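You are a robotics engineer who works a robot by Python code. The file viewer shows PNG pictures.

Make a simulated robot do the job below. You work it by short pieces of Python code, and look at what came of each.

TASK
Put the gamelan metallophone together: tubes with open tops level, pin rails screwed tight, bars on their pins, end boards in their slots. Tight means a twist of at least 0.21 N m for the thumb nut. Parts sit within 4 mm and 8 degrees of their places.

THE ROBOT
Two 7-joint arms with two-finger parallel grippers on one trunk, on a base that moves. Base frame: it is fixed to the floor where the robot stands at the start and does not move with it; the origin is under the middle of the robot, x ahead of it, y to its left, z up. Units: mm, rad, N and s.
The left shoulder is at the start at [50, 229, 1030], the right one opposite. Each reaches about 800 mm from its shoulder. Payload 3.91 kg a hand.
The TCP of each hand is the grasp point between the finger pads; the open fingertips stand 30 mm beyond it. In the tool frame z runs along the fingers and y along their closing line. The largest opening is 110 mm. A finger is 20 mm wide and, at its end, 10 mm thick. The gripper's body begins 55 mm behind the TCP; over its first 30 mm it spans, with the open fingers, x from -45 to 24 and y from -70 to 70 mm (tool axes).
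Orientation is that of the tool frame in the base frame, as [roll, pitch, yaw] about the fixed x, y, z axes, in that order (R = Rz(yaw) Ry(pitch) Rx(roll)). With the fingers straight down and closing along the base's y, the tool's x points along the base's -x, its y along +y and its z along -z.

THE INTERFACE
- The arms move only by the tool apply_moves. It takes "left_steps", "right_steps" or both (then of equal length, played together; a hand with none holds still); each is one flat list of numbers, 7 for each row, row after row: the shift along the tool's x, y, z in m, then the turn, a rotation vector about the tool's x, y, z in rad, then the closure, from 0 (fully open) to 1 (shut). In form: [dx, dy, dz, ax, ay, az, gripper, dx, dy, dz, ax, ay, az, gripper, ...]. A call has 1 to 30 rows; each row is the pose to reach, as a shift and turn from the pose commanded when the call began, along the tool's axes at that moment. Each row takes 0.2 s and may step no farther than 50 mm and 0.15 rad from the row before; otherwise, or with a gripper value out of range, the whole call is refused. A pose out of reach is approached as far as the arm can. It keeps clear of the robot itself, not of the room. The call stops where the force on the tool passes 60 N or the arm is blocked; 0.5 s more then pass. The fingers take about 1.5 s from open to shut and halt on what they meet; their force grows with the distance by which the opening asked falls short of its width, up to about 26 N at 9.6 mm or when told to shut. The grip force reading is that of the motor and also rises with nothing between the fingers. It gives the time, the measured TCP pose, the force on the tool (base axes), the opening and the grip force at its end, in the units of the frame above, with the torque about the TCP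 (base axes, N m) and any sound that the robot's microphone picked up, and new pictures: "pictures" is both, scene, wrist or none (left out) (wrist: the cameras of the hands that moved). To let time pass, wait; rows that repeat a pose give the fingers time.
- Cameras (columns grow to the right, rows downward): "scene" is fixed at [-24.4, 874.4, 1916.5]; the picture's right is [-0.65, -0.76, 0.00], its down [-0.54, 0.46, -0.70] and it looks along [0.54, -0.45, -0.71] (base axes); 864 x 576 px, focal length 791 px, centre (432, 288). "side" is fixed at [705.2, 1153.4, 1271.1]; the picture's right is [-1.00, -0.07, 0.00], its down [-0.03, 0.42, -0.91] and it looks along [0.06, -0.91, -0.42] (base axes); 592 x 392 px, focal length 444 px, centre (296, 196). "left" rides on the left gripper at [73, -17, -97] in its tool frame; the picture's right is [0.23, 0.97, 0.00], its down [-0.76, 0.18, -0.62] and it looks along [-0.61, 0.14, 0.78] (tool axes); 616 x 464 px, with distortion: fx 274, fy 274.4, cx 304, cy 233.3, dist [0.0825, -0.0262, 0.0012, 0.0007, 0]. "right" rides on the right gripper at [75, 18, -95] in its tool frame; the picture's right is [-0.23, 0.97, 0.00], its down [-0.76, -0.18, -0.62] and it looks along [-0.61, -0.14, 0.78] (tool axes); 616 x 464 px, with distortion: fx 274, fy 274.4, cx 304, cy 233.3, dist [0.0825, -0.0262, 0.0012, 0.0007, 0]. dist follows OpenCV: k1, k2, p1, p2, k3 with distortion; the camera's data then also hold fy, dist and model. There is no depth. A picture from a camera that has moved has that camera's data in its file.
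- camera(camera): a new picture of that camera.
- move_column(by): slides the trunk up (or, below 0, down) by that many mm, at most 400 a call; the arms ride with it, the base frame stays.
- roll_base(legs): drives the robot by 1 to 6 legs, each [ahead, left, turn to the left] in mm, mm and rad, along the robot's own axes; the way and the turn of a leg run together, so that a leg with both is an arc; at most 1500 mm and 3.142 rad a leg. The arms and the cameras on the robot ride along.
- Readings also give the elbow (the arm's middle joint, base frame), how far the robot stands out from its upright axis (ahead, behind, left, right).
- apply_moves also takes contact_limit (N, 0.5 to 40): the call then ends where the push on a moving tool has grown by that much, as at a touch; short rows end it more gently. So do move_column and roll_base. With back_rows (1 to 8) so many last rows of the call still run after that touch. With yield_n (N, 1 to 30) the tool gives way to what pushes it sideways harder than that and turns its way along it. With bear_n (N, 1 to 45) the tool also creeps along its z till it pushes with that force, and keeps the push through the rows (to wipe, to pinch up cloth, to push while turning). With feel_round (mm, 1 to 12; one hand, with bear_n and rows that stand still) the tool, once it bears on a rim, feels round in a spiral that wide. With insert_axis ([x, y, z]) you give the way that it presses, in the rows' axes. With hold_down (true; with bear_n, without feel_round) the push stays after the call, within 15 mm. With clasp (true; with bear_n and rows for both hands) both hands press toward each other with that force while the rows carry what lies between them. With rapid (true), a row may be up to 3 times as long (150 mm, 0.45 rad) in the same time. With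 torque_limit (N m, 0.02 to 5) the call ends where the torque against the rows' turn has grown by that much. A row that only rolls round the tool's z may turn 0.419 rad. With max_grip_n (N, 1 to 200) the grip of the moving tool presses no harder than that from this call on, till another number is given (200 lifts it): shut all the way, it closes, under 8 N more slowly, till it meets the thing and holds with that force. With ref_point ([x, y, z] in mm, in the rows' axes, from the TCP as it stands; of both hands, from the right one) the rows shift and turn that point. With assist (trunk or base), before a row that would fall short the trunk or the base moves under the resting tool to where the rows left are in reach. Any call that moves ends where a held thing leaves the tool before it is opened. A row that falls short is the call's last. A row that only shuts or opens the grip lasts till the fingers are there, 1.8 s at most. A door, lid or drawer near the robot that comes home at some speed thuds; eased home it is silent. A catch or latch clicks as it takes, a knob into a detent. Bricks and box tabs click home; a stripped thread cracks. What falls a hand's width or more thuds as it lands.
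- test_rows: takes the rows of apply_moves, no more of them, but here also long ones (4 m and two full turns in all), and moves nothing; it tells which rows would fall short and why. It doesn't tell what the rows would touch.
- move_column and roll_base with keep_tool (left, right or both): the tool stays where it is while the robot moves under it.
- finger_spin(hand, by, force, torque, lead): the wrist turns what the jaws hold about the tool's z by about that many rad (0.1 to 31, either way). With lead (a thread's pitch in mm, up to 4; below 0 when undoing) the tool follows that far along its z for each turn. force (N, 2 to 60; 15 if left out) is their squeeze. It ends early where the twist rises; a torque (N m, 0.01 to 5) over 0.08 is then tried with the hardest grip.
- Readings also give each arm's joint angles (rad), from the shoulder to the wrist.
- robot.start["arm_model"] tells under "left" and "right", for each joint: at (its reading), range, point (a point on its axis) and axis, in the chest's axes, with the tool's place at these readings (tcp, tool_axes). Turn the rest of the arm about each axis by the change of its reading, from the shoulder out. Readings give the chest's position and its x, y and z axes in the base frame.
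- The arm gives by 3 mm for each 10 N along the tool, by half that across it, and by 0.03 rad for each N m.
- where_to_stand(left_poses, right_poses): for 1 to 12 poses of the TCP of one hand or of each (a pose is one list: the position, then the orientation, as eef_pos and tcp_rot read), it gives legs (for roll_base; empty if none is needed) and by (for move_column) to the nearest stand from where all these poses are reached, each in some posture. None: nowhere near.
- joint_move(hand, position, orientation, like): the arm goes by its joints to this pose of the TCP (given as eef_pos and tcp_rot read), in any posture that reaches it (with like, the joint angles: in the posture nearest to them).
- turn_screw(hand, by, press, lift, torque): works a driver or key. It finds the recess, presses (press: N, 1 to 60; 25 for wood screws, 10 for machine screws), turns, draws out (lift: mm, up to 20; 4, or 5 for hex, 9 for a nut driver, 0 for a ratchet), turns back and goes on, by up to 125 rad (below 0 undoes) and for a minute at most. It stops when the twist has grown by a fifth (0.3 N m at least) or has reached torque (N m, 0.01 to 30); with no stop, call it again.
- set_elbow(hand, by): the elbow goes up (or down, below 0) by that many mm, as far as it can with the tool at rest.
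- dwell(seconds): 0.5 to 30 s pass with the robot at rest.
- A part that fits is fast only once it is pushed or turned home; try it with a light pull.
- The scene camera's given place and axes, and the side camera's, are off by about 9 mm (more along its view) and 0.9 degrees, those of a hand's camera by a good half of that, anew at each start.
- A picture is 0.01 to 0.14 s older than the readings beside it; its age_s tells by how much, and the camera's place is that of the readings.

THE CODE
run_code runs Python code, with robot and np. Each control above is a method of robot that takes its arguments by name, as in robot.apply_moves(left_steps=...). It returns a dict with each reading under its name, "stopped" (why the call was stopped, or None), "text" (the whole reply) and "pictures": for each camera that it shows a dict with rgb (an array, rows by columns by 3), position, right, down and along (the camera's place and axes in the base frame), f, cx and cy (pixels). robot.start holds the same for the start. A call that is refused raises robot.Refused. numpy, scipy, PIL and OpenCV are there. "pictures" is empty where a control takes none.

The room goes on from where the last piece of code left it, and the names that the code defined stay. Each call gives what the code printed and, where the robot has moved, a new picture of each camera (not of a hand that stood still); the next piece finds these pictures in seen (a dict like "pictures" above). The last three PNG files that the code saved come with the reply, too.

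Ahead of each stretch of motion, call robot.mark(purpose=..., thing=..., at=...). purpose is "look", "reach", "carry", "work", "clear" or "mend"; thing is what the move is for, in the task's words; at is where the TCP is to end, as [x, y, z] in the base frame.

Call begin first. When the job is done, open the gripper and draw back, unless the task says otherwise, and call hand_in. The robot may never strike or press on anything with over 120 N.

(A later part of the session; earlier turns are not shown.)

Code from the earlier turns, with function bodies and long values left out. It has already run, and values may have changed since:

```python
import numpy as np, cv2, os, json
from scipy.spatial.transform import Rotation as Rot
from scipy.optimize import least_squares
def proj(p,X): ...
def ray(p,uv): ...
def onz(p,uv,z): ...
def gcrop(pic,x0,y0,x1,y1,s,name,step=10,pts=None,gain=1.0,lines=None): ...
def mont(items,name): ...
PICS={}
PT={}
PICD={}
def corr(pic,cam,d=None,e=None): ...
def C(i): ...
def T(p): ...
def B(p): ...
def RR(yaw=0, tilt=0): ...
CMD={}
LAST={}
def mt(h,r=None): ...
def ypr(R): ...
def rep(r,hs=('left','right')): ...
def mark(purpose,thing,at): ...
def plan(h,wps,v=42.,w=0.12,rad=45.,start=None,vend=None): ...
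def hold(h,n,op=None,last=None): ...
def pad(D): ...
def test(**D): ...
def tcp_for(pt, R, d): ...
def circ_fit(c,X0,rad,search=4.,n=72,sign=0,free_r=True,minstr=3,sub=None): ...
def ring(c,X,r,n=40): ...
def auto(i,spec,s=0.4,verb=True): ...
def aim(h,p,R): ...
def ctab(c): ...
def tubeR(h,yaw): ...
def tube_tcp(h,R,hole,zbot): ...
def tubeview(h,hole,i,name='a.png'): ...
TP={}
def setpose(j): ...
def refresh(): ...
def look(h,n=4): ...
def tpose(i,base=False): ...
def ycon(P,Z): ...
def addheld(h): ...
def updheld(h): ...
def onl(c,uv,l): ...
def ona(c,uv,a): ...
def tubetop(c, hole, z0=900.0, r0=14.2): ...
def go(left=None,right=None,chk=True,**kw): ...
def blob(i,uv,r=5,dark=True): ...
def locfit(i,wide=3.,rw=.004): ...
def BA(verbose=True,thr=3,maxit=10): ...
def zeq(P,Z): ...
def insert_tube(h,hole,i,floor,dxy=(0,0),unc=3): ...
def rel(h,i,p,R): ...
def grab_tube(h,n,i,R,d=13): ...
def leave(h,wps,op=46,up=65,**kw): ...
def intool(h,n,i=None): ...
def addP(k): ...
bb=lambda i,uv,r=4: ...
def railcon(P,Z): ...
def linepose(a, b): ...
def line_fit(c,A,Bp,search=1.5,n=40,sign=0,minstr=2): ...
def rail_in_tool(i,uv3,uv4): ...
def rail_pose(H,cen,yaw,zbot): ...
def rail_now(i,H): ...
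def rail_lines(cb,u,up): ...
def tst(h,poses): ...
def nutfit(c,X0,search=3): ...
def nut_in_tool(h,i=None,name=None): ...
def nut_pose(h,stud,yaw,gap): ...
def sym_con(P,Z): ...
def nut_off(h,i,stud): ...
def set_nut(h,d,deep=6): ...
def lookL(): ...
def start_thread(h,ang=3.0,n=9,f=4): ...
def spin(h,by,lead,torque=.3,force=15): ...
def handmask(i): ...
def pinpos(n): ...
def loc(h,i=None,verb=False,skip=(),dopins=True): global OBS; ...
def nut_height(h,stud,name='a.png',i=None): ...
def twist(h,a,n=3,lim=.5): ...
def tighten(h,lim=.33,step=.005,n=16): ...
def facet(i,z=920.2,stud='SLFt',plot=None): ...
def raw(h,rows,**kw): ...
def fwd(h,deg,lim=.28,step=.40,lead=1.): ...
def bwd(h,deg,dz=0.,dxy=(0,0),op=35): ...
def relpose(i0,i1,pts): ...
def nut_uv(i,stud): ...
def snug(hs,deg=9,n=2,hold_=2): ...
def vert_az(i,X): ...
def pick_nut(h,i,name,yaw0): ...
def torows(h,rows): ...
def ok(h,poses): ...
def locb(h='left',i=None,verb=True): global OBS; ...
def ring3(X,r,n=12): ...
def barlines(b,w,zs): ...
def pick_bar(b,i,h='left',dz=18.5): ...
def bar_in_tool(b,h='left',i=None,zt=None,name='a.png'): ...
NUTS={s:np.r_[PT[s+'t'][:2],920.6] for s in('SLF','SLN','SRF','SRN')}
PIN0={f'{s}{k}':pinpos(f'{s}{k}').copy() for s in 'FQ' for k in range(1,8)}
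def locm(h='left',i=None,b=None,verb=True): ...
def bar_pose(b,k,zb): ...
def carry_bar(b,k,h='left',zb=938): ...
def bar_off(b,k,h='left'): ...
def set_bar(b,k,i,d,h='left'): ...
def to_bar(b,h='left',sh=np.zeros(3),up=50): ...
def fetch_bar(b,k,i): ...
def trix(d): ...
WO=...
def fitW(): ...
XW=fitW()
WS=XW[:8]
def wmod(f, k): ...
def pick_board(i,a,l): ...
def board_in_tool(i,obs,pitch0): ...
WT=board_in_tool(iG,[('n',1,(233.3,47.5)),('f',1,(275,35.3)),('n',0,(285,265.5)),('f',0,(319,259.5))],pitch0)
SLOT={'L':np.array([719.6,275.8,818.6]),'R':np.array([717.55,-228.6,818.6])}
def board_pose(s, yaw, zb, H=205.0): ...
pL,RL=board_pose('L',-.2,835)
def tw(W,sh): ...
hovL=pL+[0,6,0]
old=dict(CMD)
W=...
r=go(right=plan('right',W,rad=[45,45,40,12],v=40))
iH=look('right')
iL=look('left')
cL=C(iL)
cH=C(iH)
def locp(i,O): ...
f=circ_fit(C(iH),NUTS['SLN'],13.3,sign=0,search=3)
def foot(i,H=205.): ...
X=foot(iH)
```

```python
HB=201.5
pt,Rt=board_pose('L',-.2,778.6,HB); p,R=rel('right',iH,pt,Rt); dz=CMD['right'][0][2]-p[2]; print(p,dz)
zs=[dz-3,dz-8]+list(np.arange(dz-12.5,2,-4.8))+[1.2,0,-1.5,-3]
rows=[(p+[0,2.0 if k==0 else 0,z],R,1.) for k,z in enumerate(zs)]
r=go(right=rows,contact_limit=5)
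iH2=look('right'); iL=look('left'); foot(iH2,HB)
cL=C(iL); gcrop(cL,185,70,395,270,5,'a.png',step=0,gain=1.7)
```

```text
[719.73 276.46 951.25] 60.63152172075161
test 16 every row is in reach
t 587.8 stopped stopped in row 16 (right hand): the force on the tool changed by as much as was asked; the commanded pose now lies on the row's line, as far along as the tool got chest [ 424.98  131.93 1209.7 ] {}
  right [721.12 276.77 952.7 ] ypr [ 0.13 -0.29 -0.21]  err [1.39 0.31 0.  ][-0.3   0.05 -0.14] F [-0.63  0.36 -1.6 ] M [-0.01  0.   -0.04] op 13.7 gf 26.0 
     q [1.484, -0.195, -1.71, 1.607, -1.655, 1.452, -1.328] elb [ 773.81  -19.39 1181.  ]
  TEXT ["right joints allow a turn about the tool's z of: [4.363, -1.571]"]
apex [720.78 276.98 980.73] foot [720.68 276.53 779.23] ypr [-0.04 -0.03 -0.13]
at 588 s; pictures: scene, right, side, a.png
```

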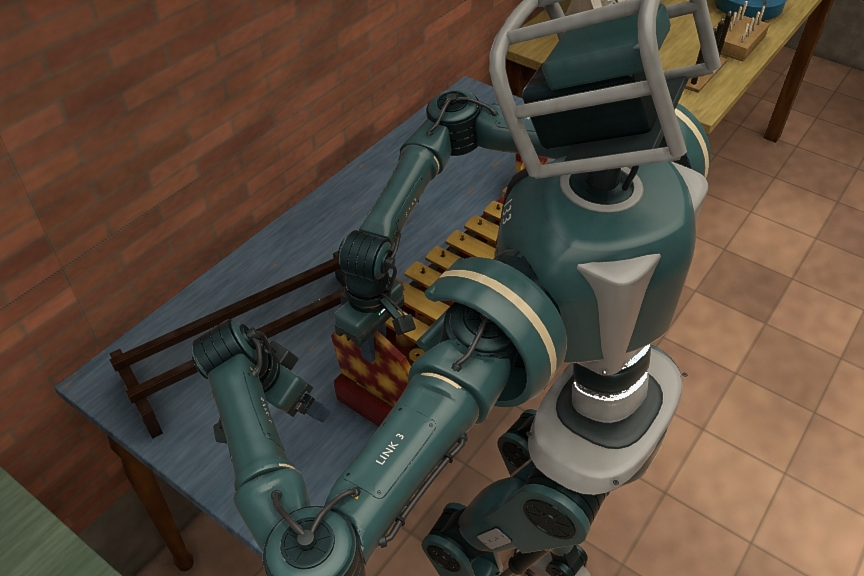

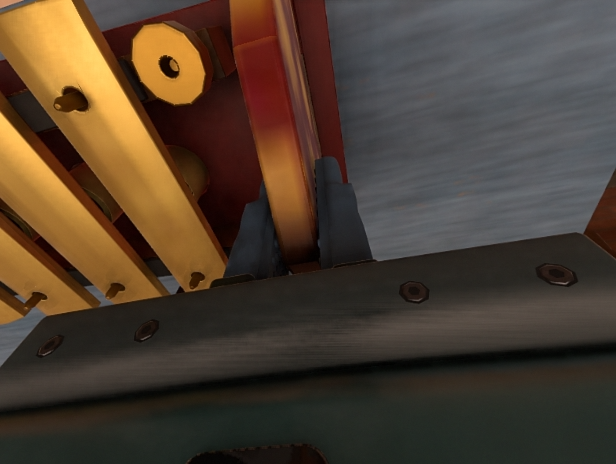

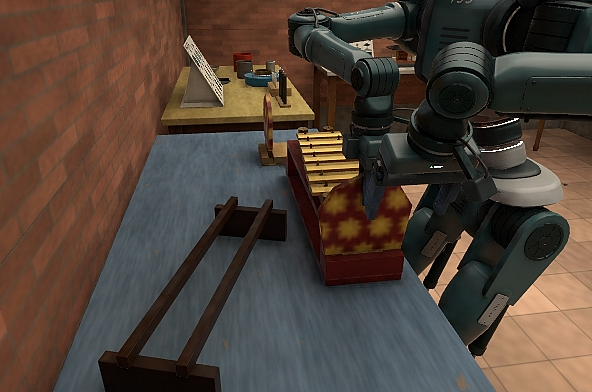

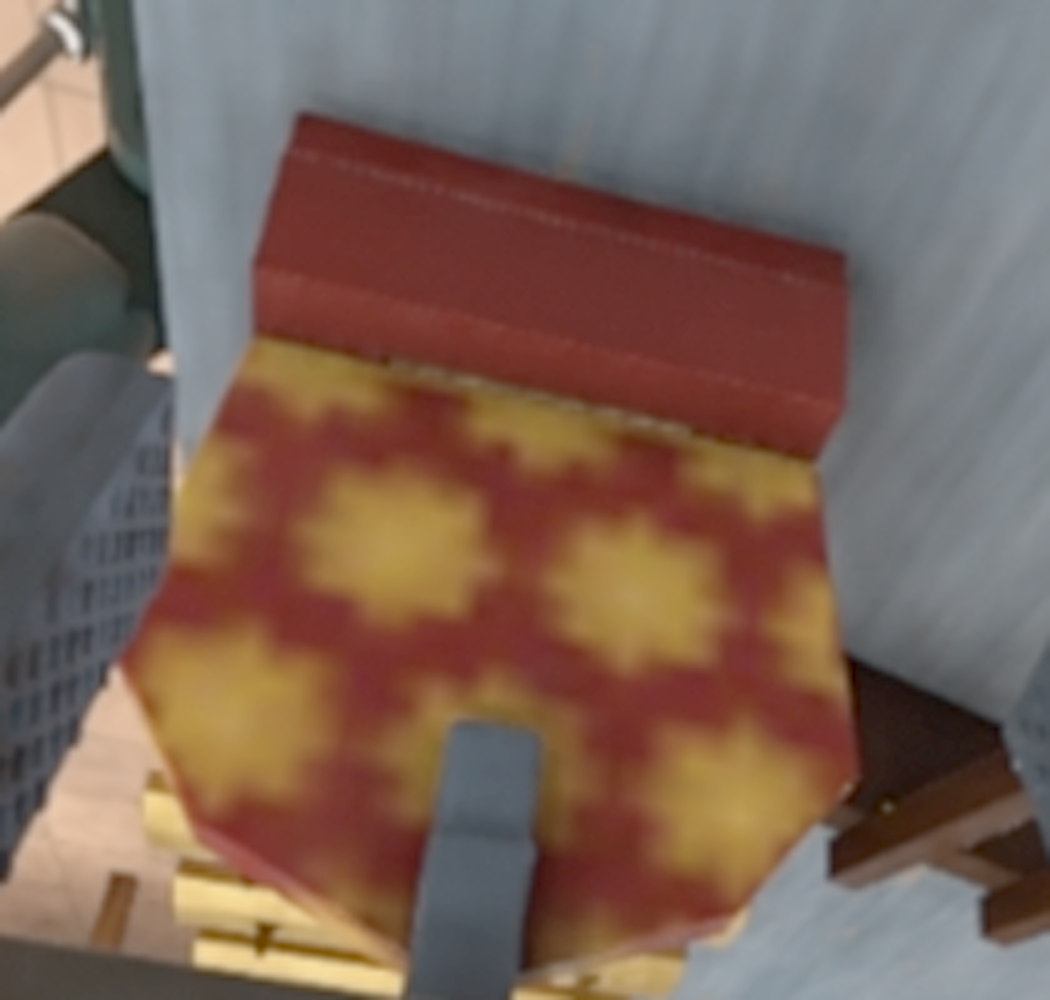

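```python
mark('work','press the end board home in the left slot',mt('right')[0]-[0,0,1])
keep=CMD['right']; z0=mt('right')[0][2]
r=robot.apply_moves(right_steps=[0,0,0,0,0,0,1.]*3,bear_n=10); rep(r,['right']); print([l for l in r['text'].split('\n') if not l.startswith(('left_','right_','time_s','trunk travel','robot x','stands out','chest '))])
print('sank',z0-mt('right')[0][2]); CMD['right']=(keep[0]-[0,0,z0-mt('right')[0][2]],keep[1])
iL2=look('left'); mont([(C(iL),225,115,365,185,4,dict(step=0,gain=1.7)),(C(iL2),225,115,365,185,4,dict(step=0,gain=1.7))],'a.png')
```

```text
t 588.6 stopped None chest [ 424.5   131.64 1209.9 ] {}
  right [720.98 277.01 952.4 ] ypr [ 0.13 -0.17 -0.21]  err [ 1.24  0.55 -0.3 ][-0.3  -0.07 -0.14] F [ 0.35 -0.7   8.8 ] M [-0.13 -0.04 -0.01] op 13.7 gf 25.5 
     q [1.484, -0.197, -1.712, 1.606, -1.656, 1.45, -1.328] elb [ 775.1   -16.61 1177.6 ]
["right joints allow a turn about the tool's z of: [4.363, -1.571]"]
sank 0.3000000000000682
at 589 s; pictures: scene, side, a.png
```

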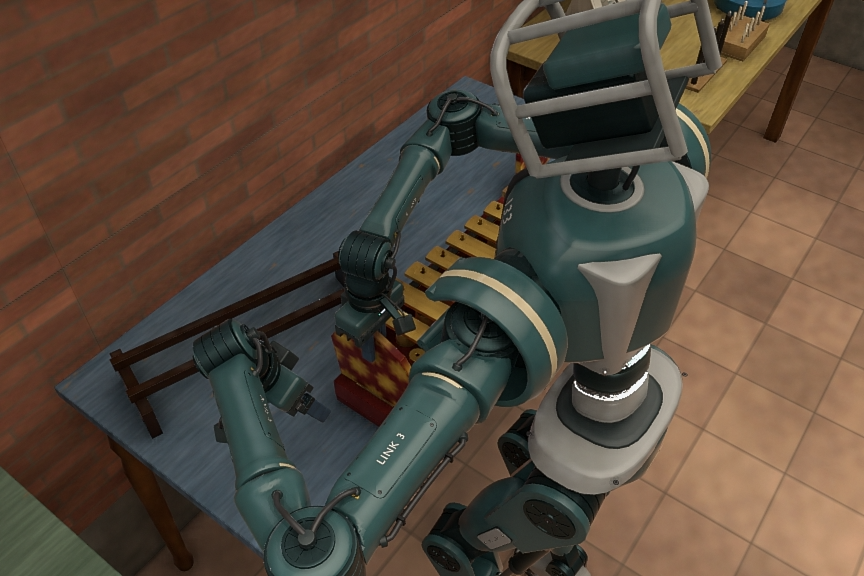

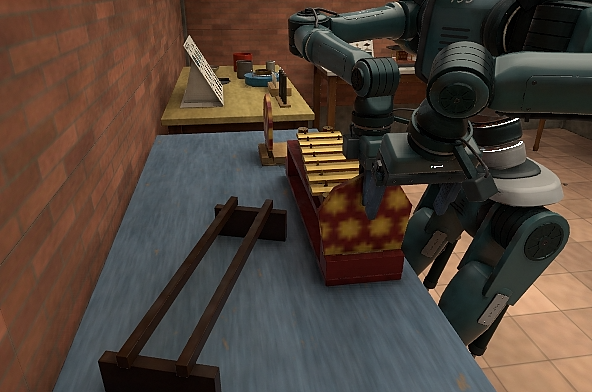

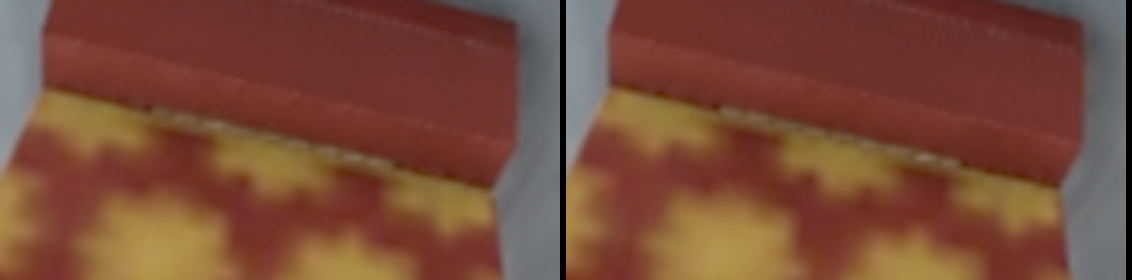

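```python
hov=np.array([XW[10]+1,XW[11],1016.])
mark('reach','second end board',hov)
o=hold('right',2,34); p0=CMD['right'][0]
rows=o+plan('right',[(p0+[0,0,92],None,38),(hov+[-10,45,22],RR(-86),40),(hov,RR(-90),40)],start=o[-1],rad=[20,30])
r=go(right=rows)
iA=look('right'); c=C(iA)
P_=[B(np.array([XW[10],XW[11],WS[4]])+RR(-90)@wmod(f,k)) for f in 'nf' for k in range(-3,4)]
gcrop(c,170,0,450,280,4,'a.png',step=20,gain=1.2,pts=proj(c,np.array(P_))); print(tpose(iA)[0])
```

```text
test 23 every row is in reach
t 594.6 stopped None chest [ 424.87  131.45 1208.8 ] {}
  right [ 825.89 -423.57 1009.7 ] ypr [-90.24   0.11  -0.21]  err [-0.14 -1.32 -6.3 ][-0.11  0.21 -0.24] F [0.43 0.51 0.1 ] M [0.04 0.02 0.02] op 39.8 gf 0.1 
     q [1.473, 1.473, -1.491, 1.471, -1.58, 1.555, -1.567] elb [ 524.4  -404.64 1204.4 ]
  TEXT ["right joints allow a turn about the tool's z of: [4.538, -1.396]"]
[ 825.71 -423.76 1009.63]
at 595 s; pictures: scene, right, side, a.png
```

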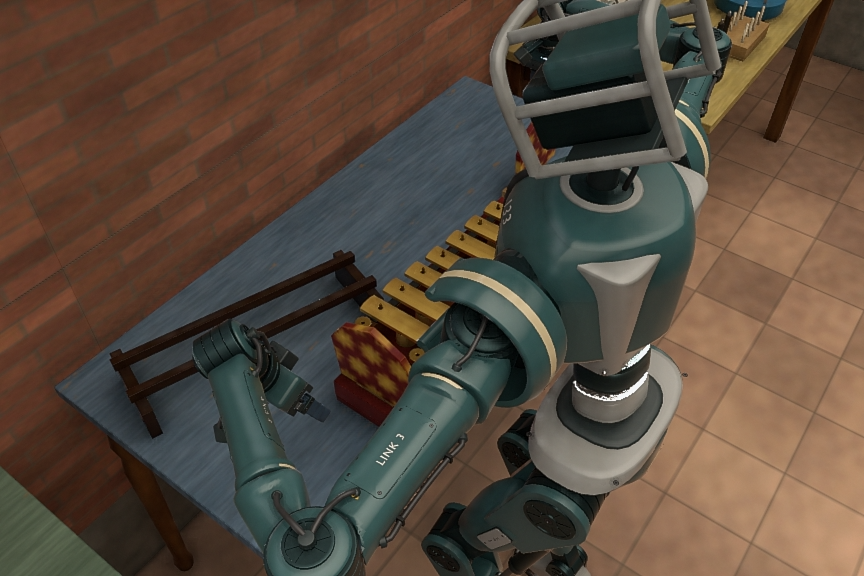

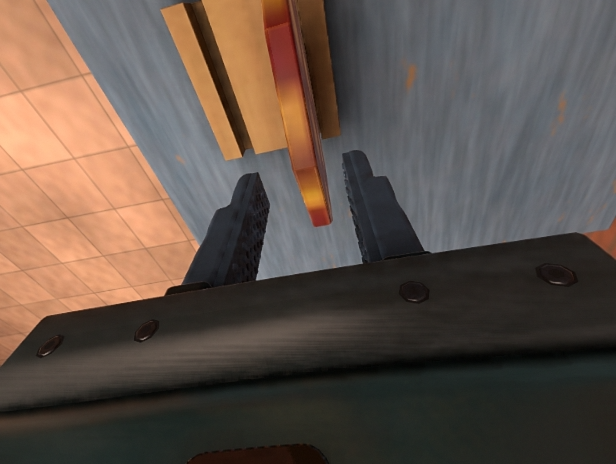

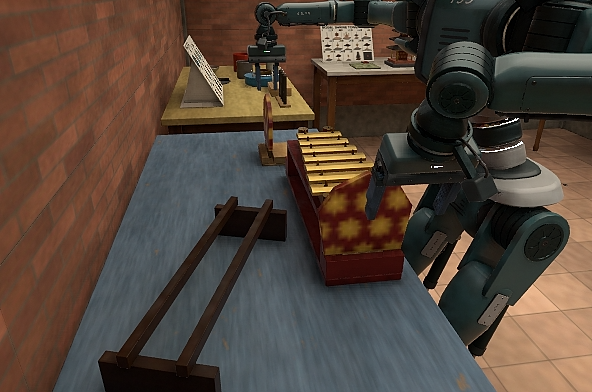

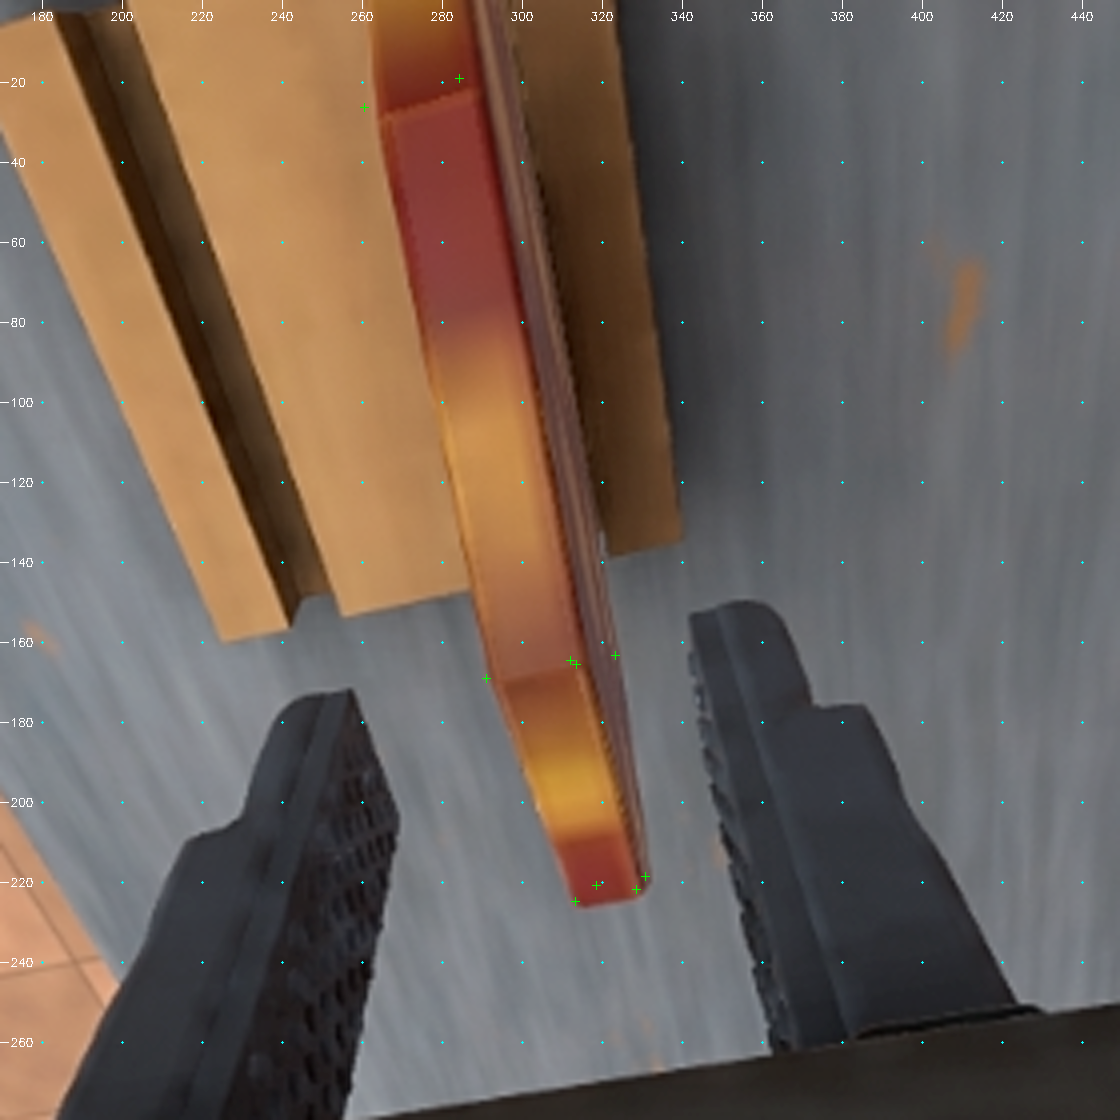

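```python
WO+=[(iA,'A','n',1,(264,29)),(iA,'A','f',1,(289.3,21.5)),(iA,'A','n',0,(293,171)),(iA,'A','f',0,(315,166)),(iA,'A','n',-1,(313.5,226.3)),(iA,'A','f',-1,(329.5,223.5))]
XW2=fitW(); print(tpose(iA)[0])
r=pick_board(iA,XW2[10]-.5,XW2[11]+.4)
iG=look('right'); c=C(iG); p,R=tpose(iG); print(p,ypr(R))
mont([(c,210,10,310,90,6,dict(step=10,gain=1.3)),(c,260,220,350,290,6,dict(step=10,gain=1.8))],'a.png')
```

```text
[  11.7   59.9   88.3   74.3  966.3  938.4  895.7  806.   745.6 -382.7  825.5 -423.1] 
 [0.2 0.3 0.5 0.6 0.8 0.9 1.2 1.8 0.5 0.9 0.7 1.1]
R1 [ 0.39 -0.34  0.07]
R107 [ 0.03 -0.5   0.45]
R123 [ 0.05  0.16 -0.16]
R131 [-0.5   0.51 -0.26]
[(('R107', 'A', 'n', -3), [1.3, 1.7]), (('R1', 'B', 'n', 2), [-3.4, -0.0]), (('R1', 'B', 'f', 2), [-3.1, 0.1]), (('R1', 'A', 'n', 2), [-2.8, 2.3]), (('R1', 'A', 'f', 2), [-2.4, 1.3]), (('R1', 'A', 'n', -3), [4.4, -2.3])]
[ 825.21 -423.26 1009.37]
test 7 every row is in reach
t 596.7 stopped None chest [ 425.13  132.1  1213.  ] {}
  right [ 825.35 -422.42  940.6 ] ypr [-90.24  -0.17   0.26]  err [-0.49 -0.74 -4.79][ 0.08 -0.05 -0.33] F [-0.39  0.51 -0.5 ] M [-0.03  0.02 -0.01] op 14.0 gf 26.1 
     q [1.354, 1.449, -1.588, 1.442, -1.564, 1.332, -1.573] elb [ 535.3  -401.19 1199.9 ]
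  TEXT ["right joints allow a turn about the tool's z of: [4.538, -1.396]"]
[ 824.63 -422.67  939.92] [-90.19  -0.15   0.27]
at 597 s; pictures: scene, right, side, a.png
```

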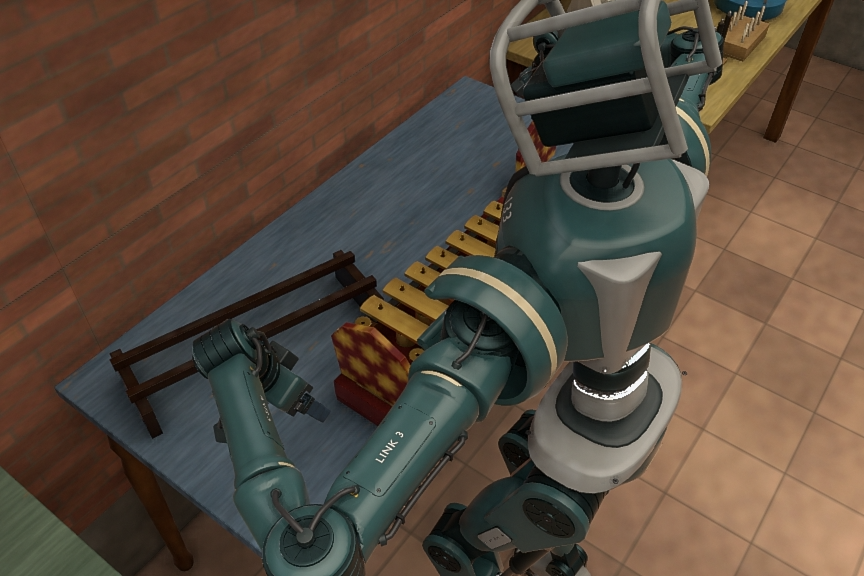

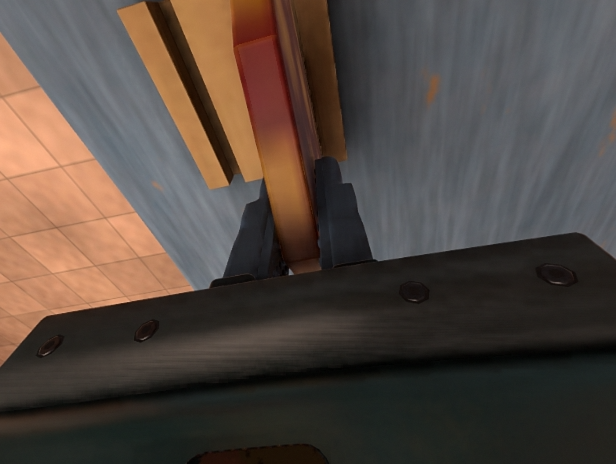

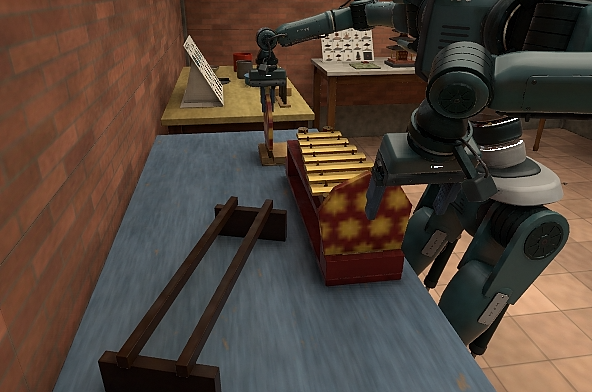

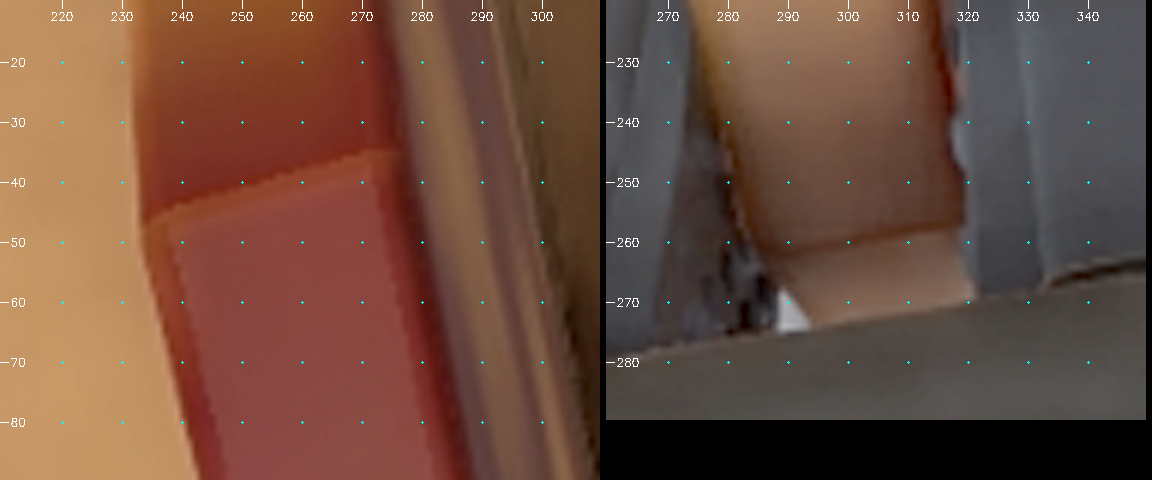

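```python
pitch0=Rot.from_matrix(R.T@RR(-90)).as_rotvec()[1]
WT=board_in_tool(iG,[('n',1,(233.5,46.9)),('f',1,(275.5,34.5)),('n',0,(284.7,263.3)),('f',0,(319,257.3))],pitch0)
CMD['right']=(mt('right')[0].copy(),CMD['right'][1])
pR,RRt=board_pose('R',-180.2,838,HB); hovR=pR+[0,-6,0]; p0=CMD['right'][0]
mark('carry','end board into the right slot',pR-[0,0,59])
W=[(p0+[0,0,62],None,None),((762,-325,1032),RR(-160),None),(hovR+[0,-14,14],RRt,None),(hovR,RRt,None)]
r=go(right=plan('right',W,rad=[25,40,12],v=36))
iH=look('right'); cH=C(iH)
gcrop(cH,20,0,360,280,4,'b.png',step=20,gain=1.3,pts=proj(cH,np.array(list(PIN0.values())+list(NUTS.values())+[PT[k] for k in('ORf','ORn','KRf','KRn')])))
```

```text
apex in tool [  0.08  -0.12 -27.12] rot [-0.   -0.15  0.19] res [ 0.5 -0.4 -0.7  0.3  0.1 -0.1  0.1  0.3]
test 17 every row is in reach
t 600.5 stopped None chest [ 423.72  131.82 1206.4 ] {}
  right [ 717.37 -233.73 1011.2 ] ypr [-179.85    0.11   -0.38]  err [-0.17  0.98 -1.18][0.37 0.27 0.16] F [-0.25  0.26 -1.6 ] M [0.01 0.01 0.01] op 13.9 gf 26.1 
     q [1.435, 1.653, -1.459, 2.327, -1.574, 1.545, 0.675] elb [ 470.96 -409.21 1210.9 ]
  TEXT ["right joints allow a turn about the tool's z of: [2.269, -3.665]"]
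at 601 s; pictures: scene, right, side, b.png
```

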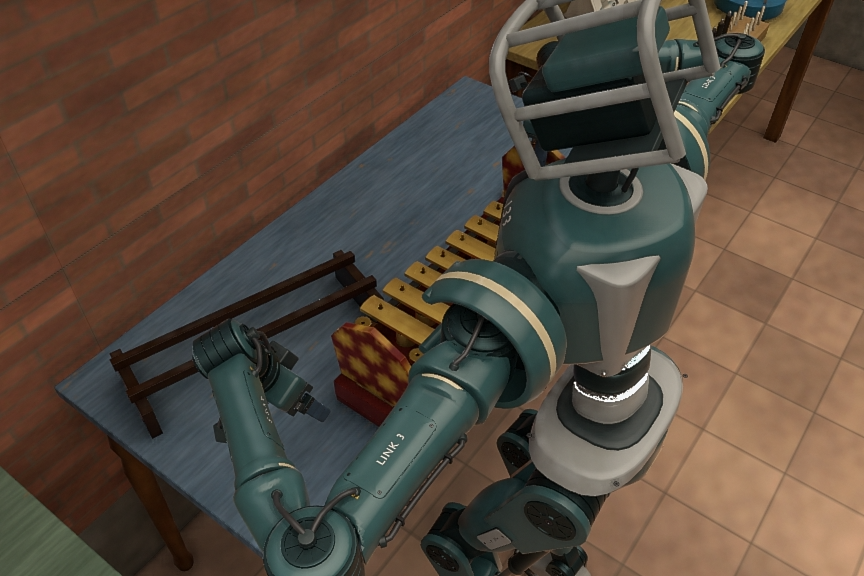

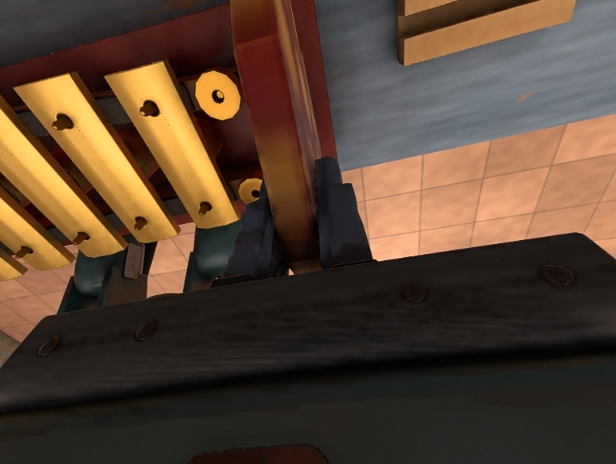

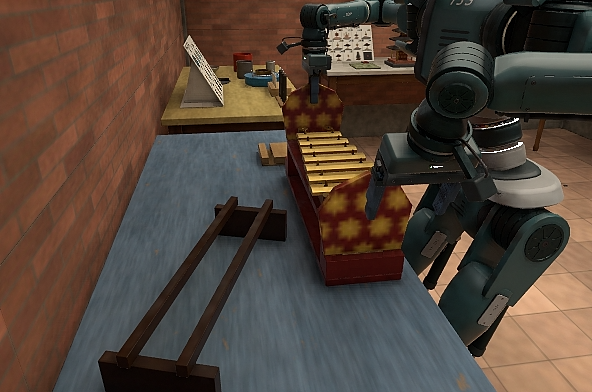

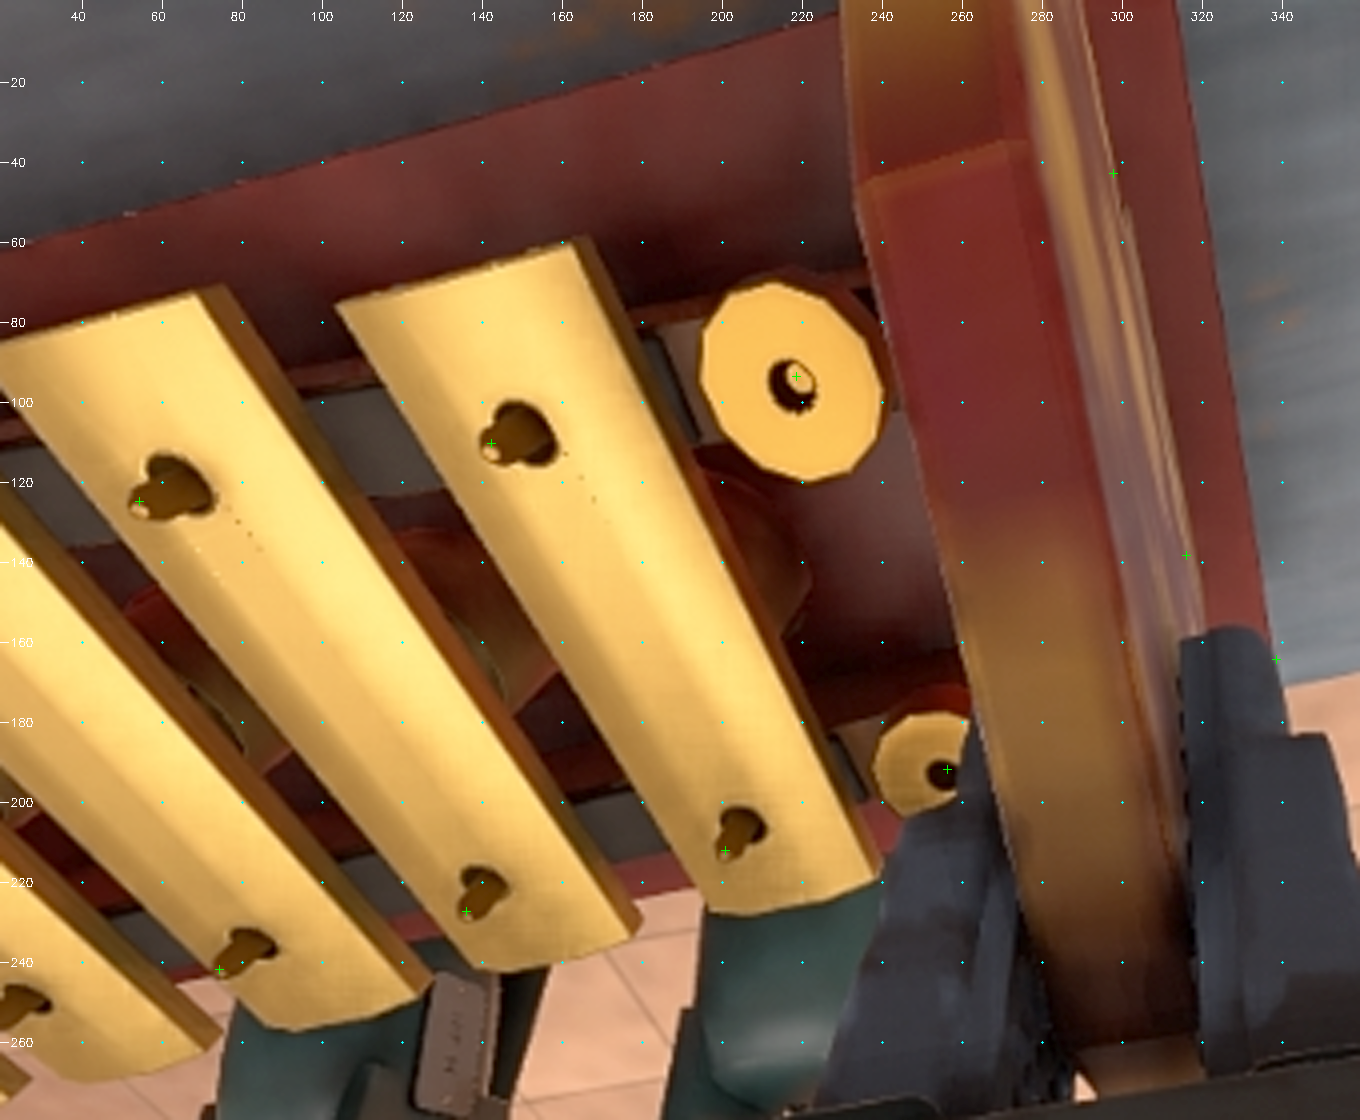

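```python
f=circ_fit(C(iH),NUTS['SRF'],13.3,sign=0,search=3); print(f['uv'],f['r'],f['n'])
locp(iH,[(NUTS['SRF'],f['uv'],.4),(NUTS['SRN'],(255.2,193),.6),(PIN0['F7'],(142.2,112.7),.5),(PIN0['F6'],(54.2,126.8),.6),(PIN0['Q7'],(200.7,213.2),.7),(PIN0['Q6'],(135.8,228.5),.7),(PIN0['Q5'],(74.3,243),.8)])
X=foot(iH,HB); print('foot - slot',X-SLOT['R']); assert abs(X[0]-SLOT['R'][0])<4 and -9<X[1]-SLOT['R'][1]<-2
pt,Rt=board_pose('R',-180.2,778.6,HB); p,R=rel('right',iH,pt,Rt); dz=CMD['right'][0][2]-p[2]; print(p,dz)
zs=[dz-2,dz-6]+list(np.arange(dz-10.5,2,-4.8))+[1.2,0,-1.5,-3]
rows=[(p+[0,-2.0 if k==0 else 0,z],R,1.) for k,z in enumerate(zs)]
r=go(right=rows,contact_limit=5)
iH2=look('right'); foot(iH2,HB)
```

```text
[217.57  96.37] 13.19877454763594 72
R133 corr [ 1.12 -1.18  0.35] [-0.01 -0.02 -0.01] res [0.3 0.3 0.2 0.3 0.5 0.2 0.1]
apex [ 717.18 -234.58 1039.36] foot [ 716.38 -233.55  837.86] ypr [179.95   0.23  -0.29]
foot - slot [-1.17 -4.95 19.26]
[ 718.02 -228.88  953.12] 59.25689455258066
test 16 every row is in reach
t 604.2 stopped stopped in row 16 (right hand): the force on the tool changed by as much as was asked; the commanded pose now lies on the row's line, as far along as the tool got chest [ 423.72  131.82 1206.4 ] {}
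  right [ 718.86 -229.67  953.5 ] ypr [179.64  -0.23   0.03]  err [ 0.84 -0.79  0.  ][ 0.26  0.15 -0.21] F [-0.35  0.7  -1.6 ] M [-0.02  0.   -0.03] op 13.9 gf 26.6 
     q [1.304, 1.611, -1.555, 2.313, -1.738, 1.379, 0.728] elb [ 484.56 -408.25 1203.3 ]
  TEXT ["right joints allow a turn about the tool's z of: [2.269, -3.665]"]
apex [ 717.7  -228.86  981.4 ] foot [ 717.86 -229.13  779.9 ] ypr [179.42  -0.05   0.07]
at 604 s; pictures: scene, right, side
```

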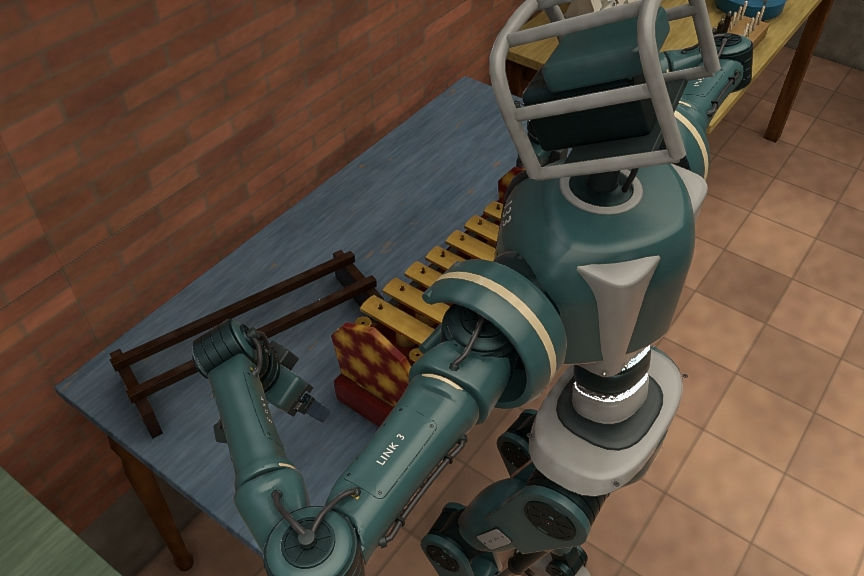

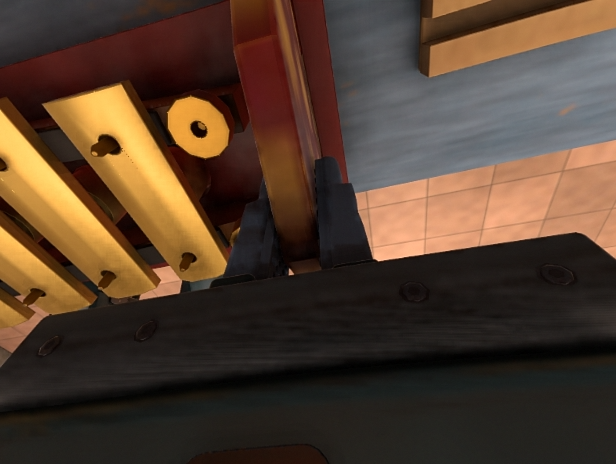

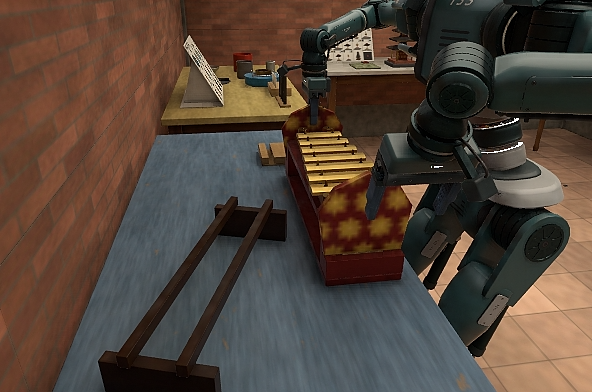

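```python
mark('work','press the end board home in the right slot',mt('right')[0]-[0,0,1])
keep=CMD['right']; z0=mt('right')[0][2]
r=robot.apply_moves(right_steps=[0,0,0,0,0,0,1.]*3,bear_n=10); rep(r,['right']); print([l for l in r['text'].split('\n') if not l.startswith(('left_','right_','time_s','trunk travel','robot x','stands out','chest '))])
sank=z0-mt('right')[0][2]; print('sank',sank); assert sank<2.5
CMD['right']=(keep[0]-[0,0,sank+4],keep[1])
end=np.array([700,-380,1075.]); mark('clear','end board',end)
o=hold('right',2,34); p0=CMD['right'][0]
r=go(right=o+plan('right',[(p0+[0,0,98],None,40),(end,None,90)],start=o[-1],rad=20))
iE=look('right'); iF=look('left')
gcrop(C(iE),0,0,420,300,3,'a.png',step=0,gain=1.4)
sd=robot.camera(camera='side')['pictures']['side']; gcrop(sd,250,90,440,300,5,'b.png',step=0,gain=1.3)
gcrop(C(iF),170,70,400,290,4,'c.png',step=0,gain=1.4)
```

```text
t 605.0 stopped None chest [ 424.59  132.85 1206.5 ] {}
  right [ 719.06 -229.72  953.3 ] ypr [179.52  -0.23   0.15]  err [ 1.03 -0.84 -0.2 ][ 0.14  0.15 -0.32] F [-1.13 -0.86  6.4 ] M [ 0.    0.13 -0.01] op 13.9 gf 25.9 
     q [1.302, 1.609, -1.553, 2.311, -1.738, 1.379, 0.728] elb [ 484.85 -406.16 1204.2 ]
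["right joints allow a turn about the tool's z of: [2.269, -3.665]"]
sank 0.20000000000004547
test 10 every row is in reach
t 608.4 stopped None chest [ 424.84  131.76 1204.2 ] {}
  right [ 700.07 -379.62 1075.5 ] ypr [179.75  -0.29   0.32]  err [0.07 0.38 0.5 ][-0.03  0.09 -0.09] F [-0.07  0.12  1.5 ] M [0.02 0.01 0.03] op 89.9 gf 0.1 
     q [1.473, 1.876, -1.293, 1.995, -1.473, 1.723, 0.138] elb [ 400.9  -400.33 1217.5 ]
  TEXT ["right joints allow a turn about the tool's z of: [2.793, -3.142]"]
at 608 s; pictures: scene, right, side, a.png, b.png, c.png
```

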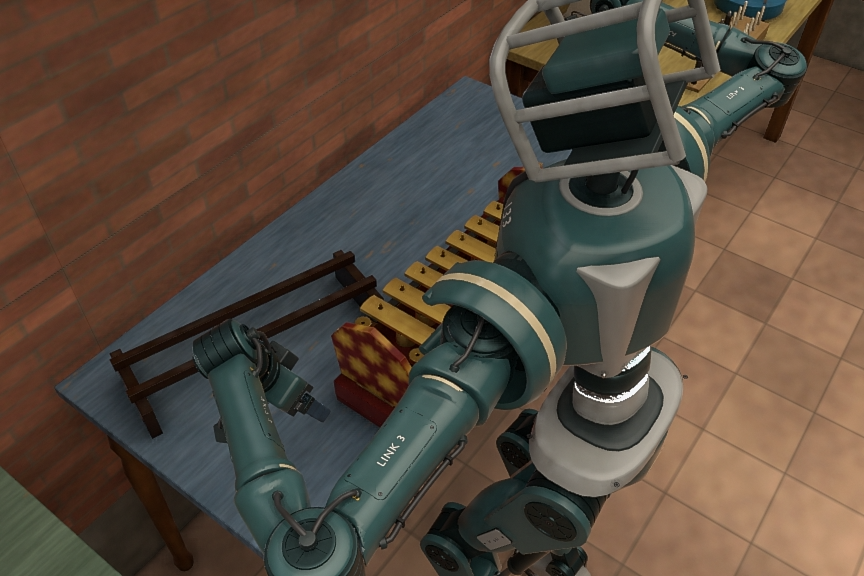

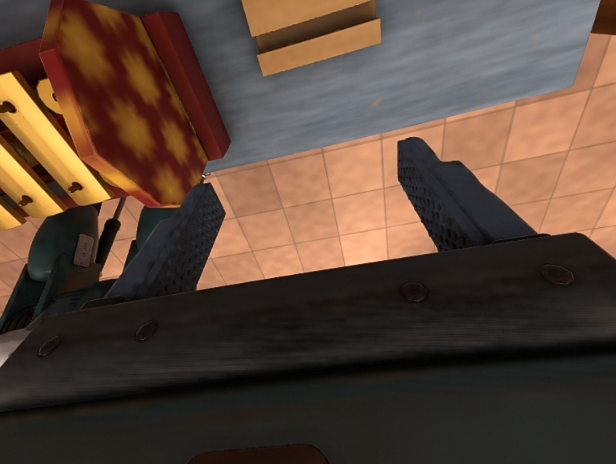

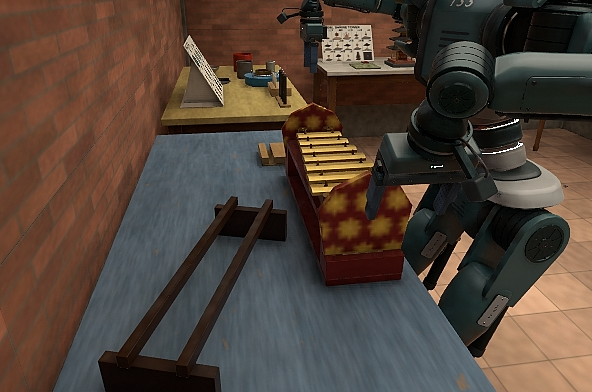

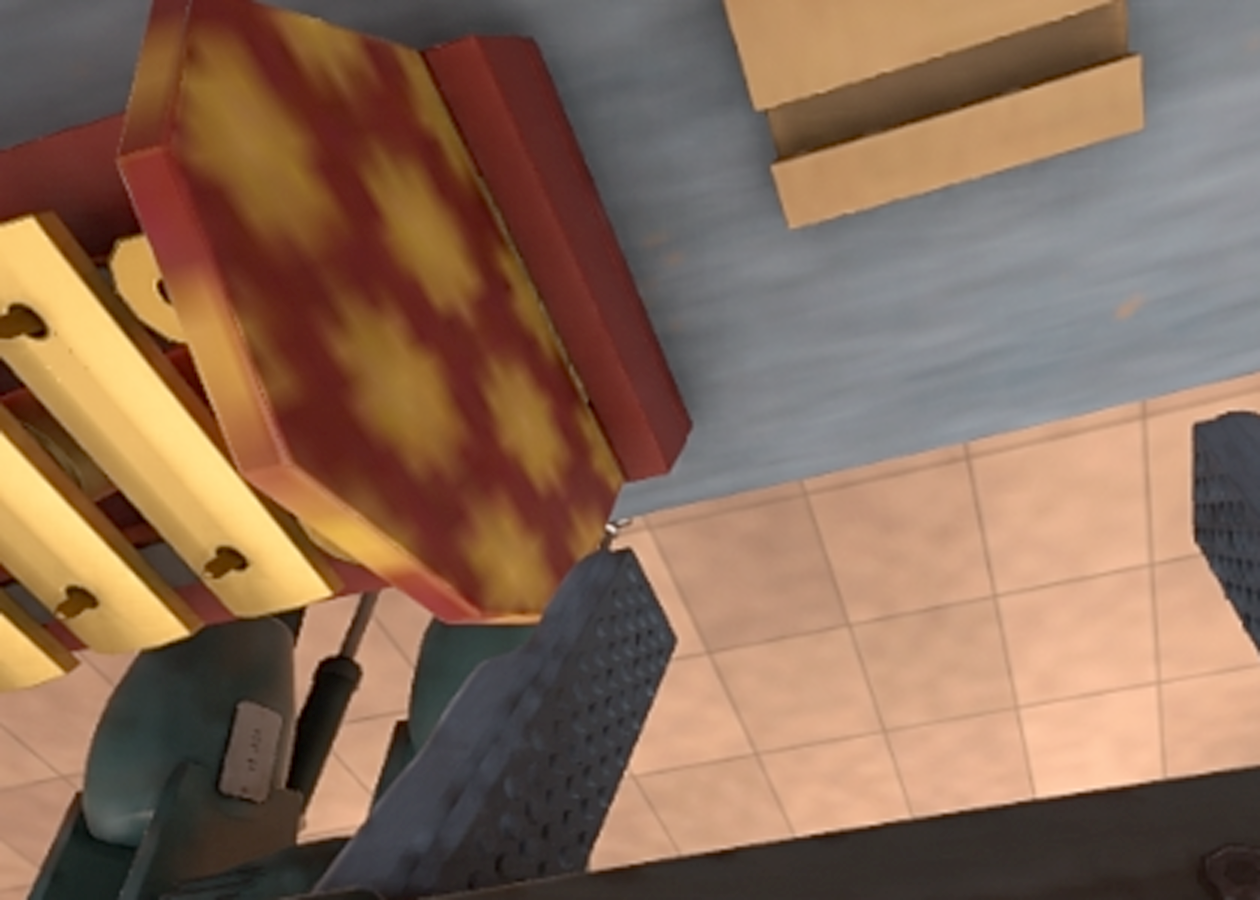

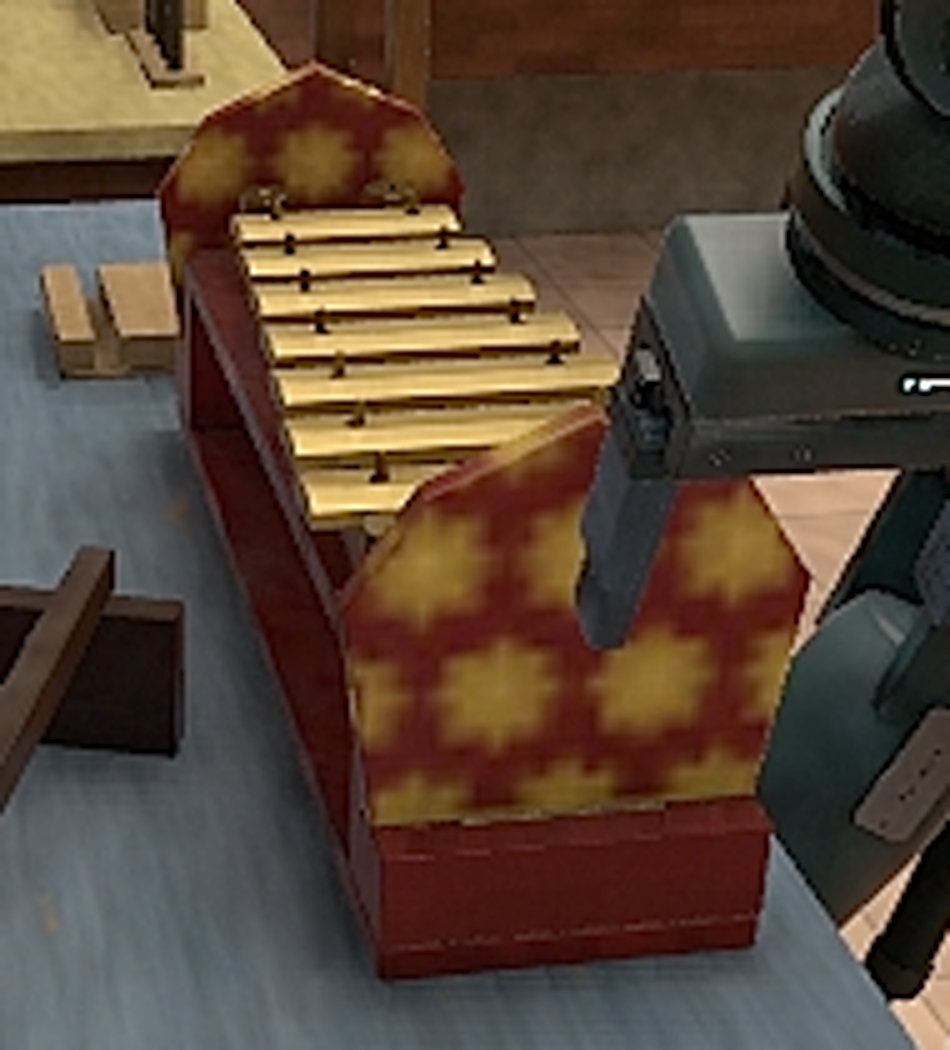

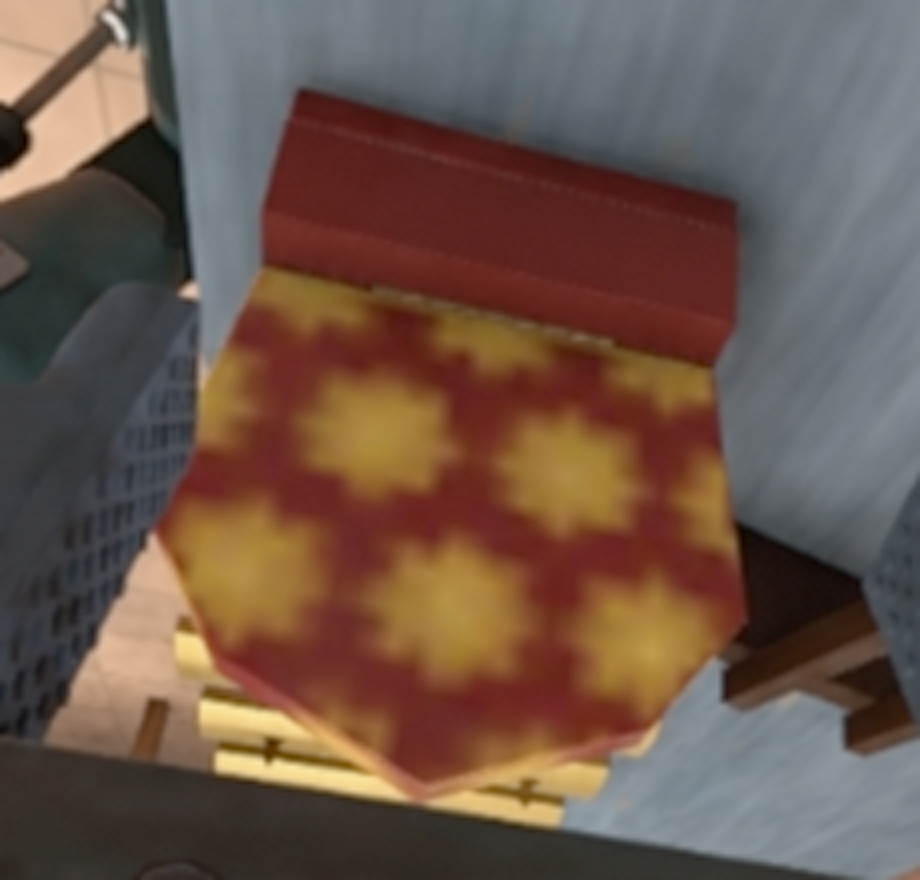

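```python
def outline(c,s,side):
    ks=[-3,-2,-1,0,1,2,3,-3]; ap=np.r_[SLOT[s][:2],980.]
    P=[ap+RR(-.2)@(wmod('f',k)*[1,side*12/WS[0],1]) for k in ks]
    return proj(c,np.array([B(a+(b-a)*t) for a,b in zip(P[:-1],P[1:]) for t in np.linspace(0,1,6)]))
gcrop(C(iE),20,0,260,230,4,'a.png',step=0,gain=1.4,lines=[outline(C(iE),'R',-1)],pts=proj(C(iE),np.array([PT['KRf'],PT['KRn'],PIN0['Q7'],PIN0['Q6']])))
gcrop(C(iF),190,70,380,290,4,'b.png',step=0,gain=1.4,lines=[outline(C(iF),'L',1)],pts=proj(C(iF),np.array([PT['KLf'],PT['KLn']])))
sc=robot.camera(camera='scene')['pictures']['scene']; cs=corr(sc,'scene')
gcrop(cs,320,150,540,430,4,'c.png',step=0,gain=1.3,pts=proj(cs,np.array([PIN0[f'F{k}'] for k in range(1,8)])))
```

```text
at 608 s; pictures: a.png, b.png, c.png
```

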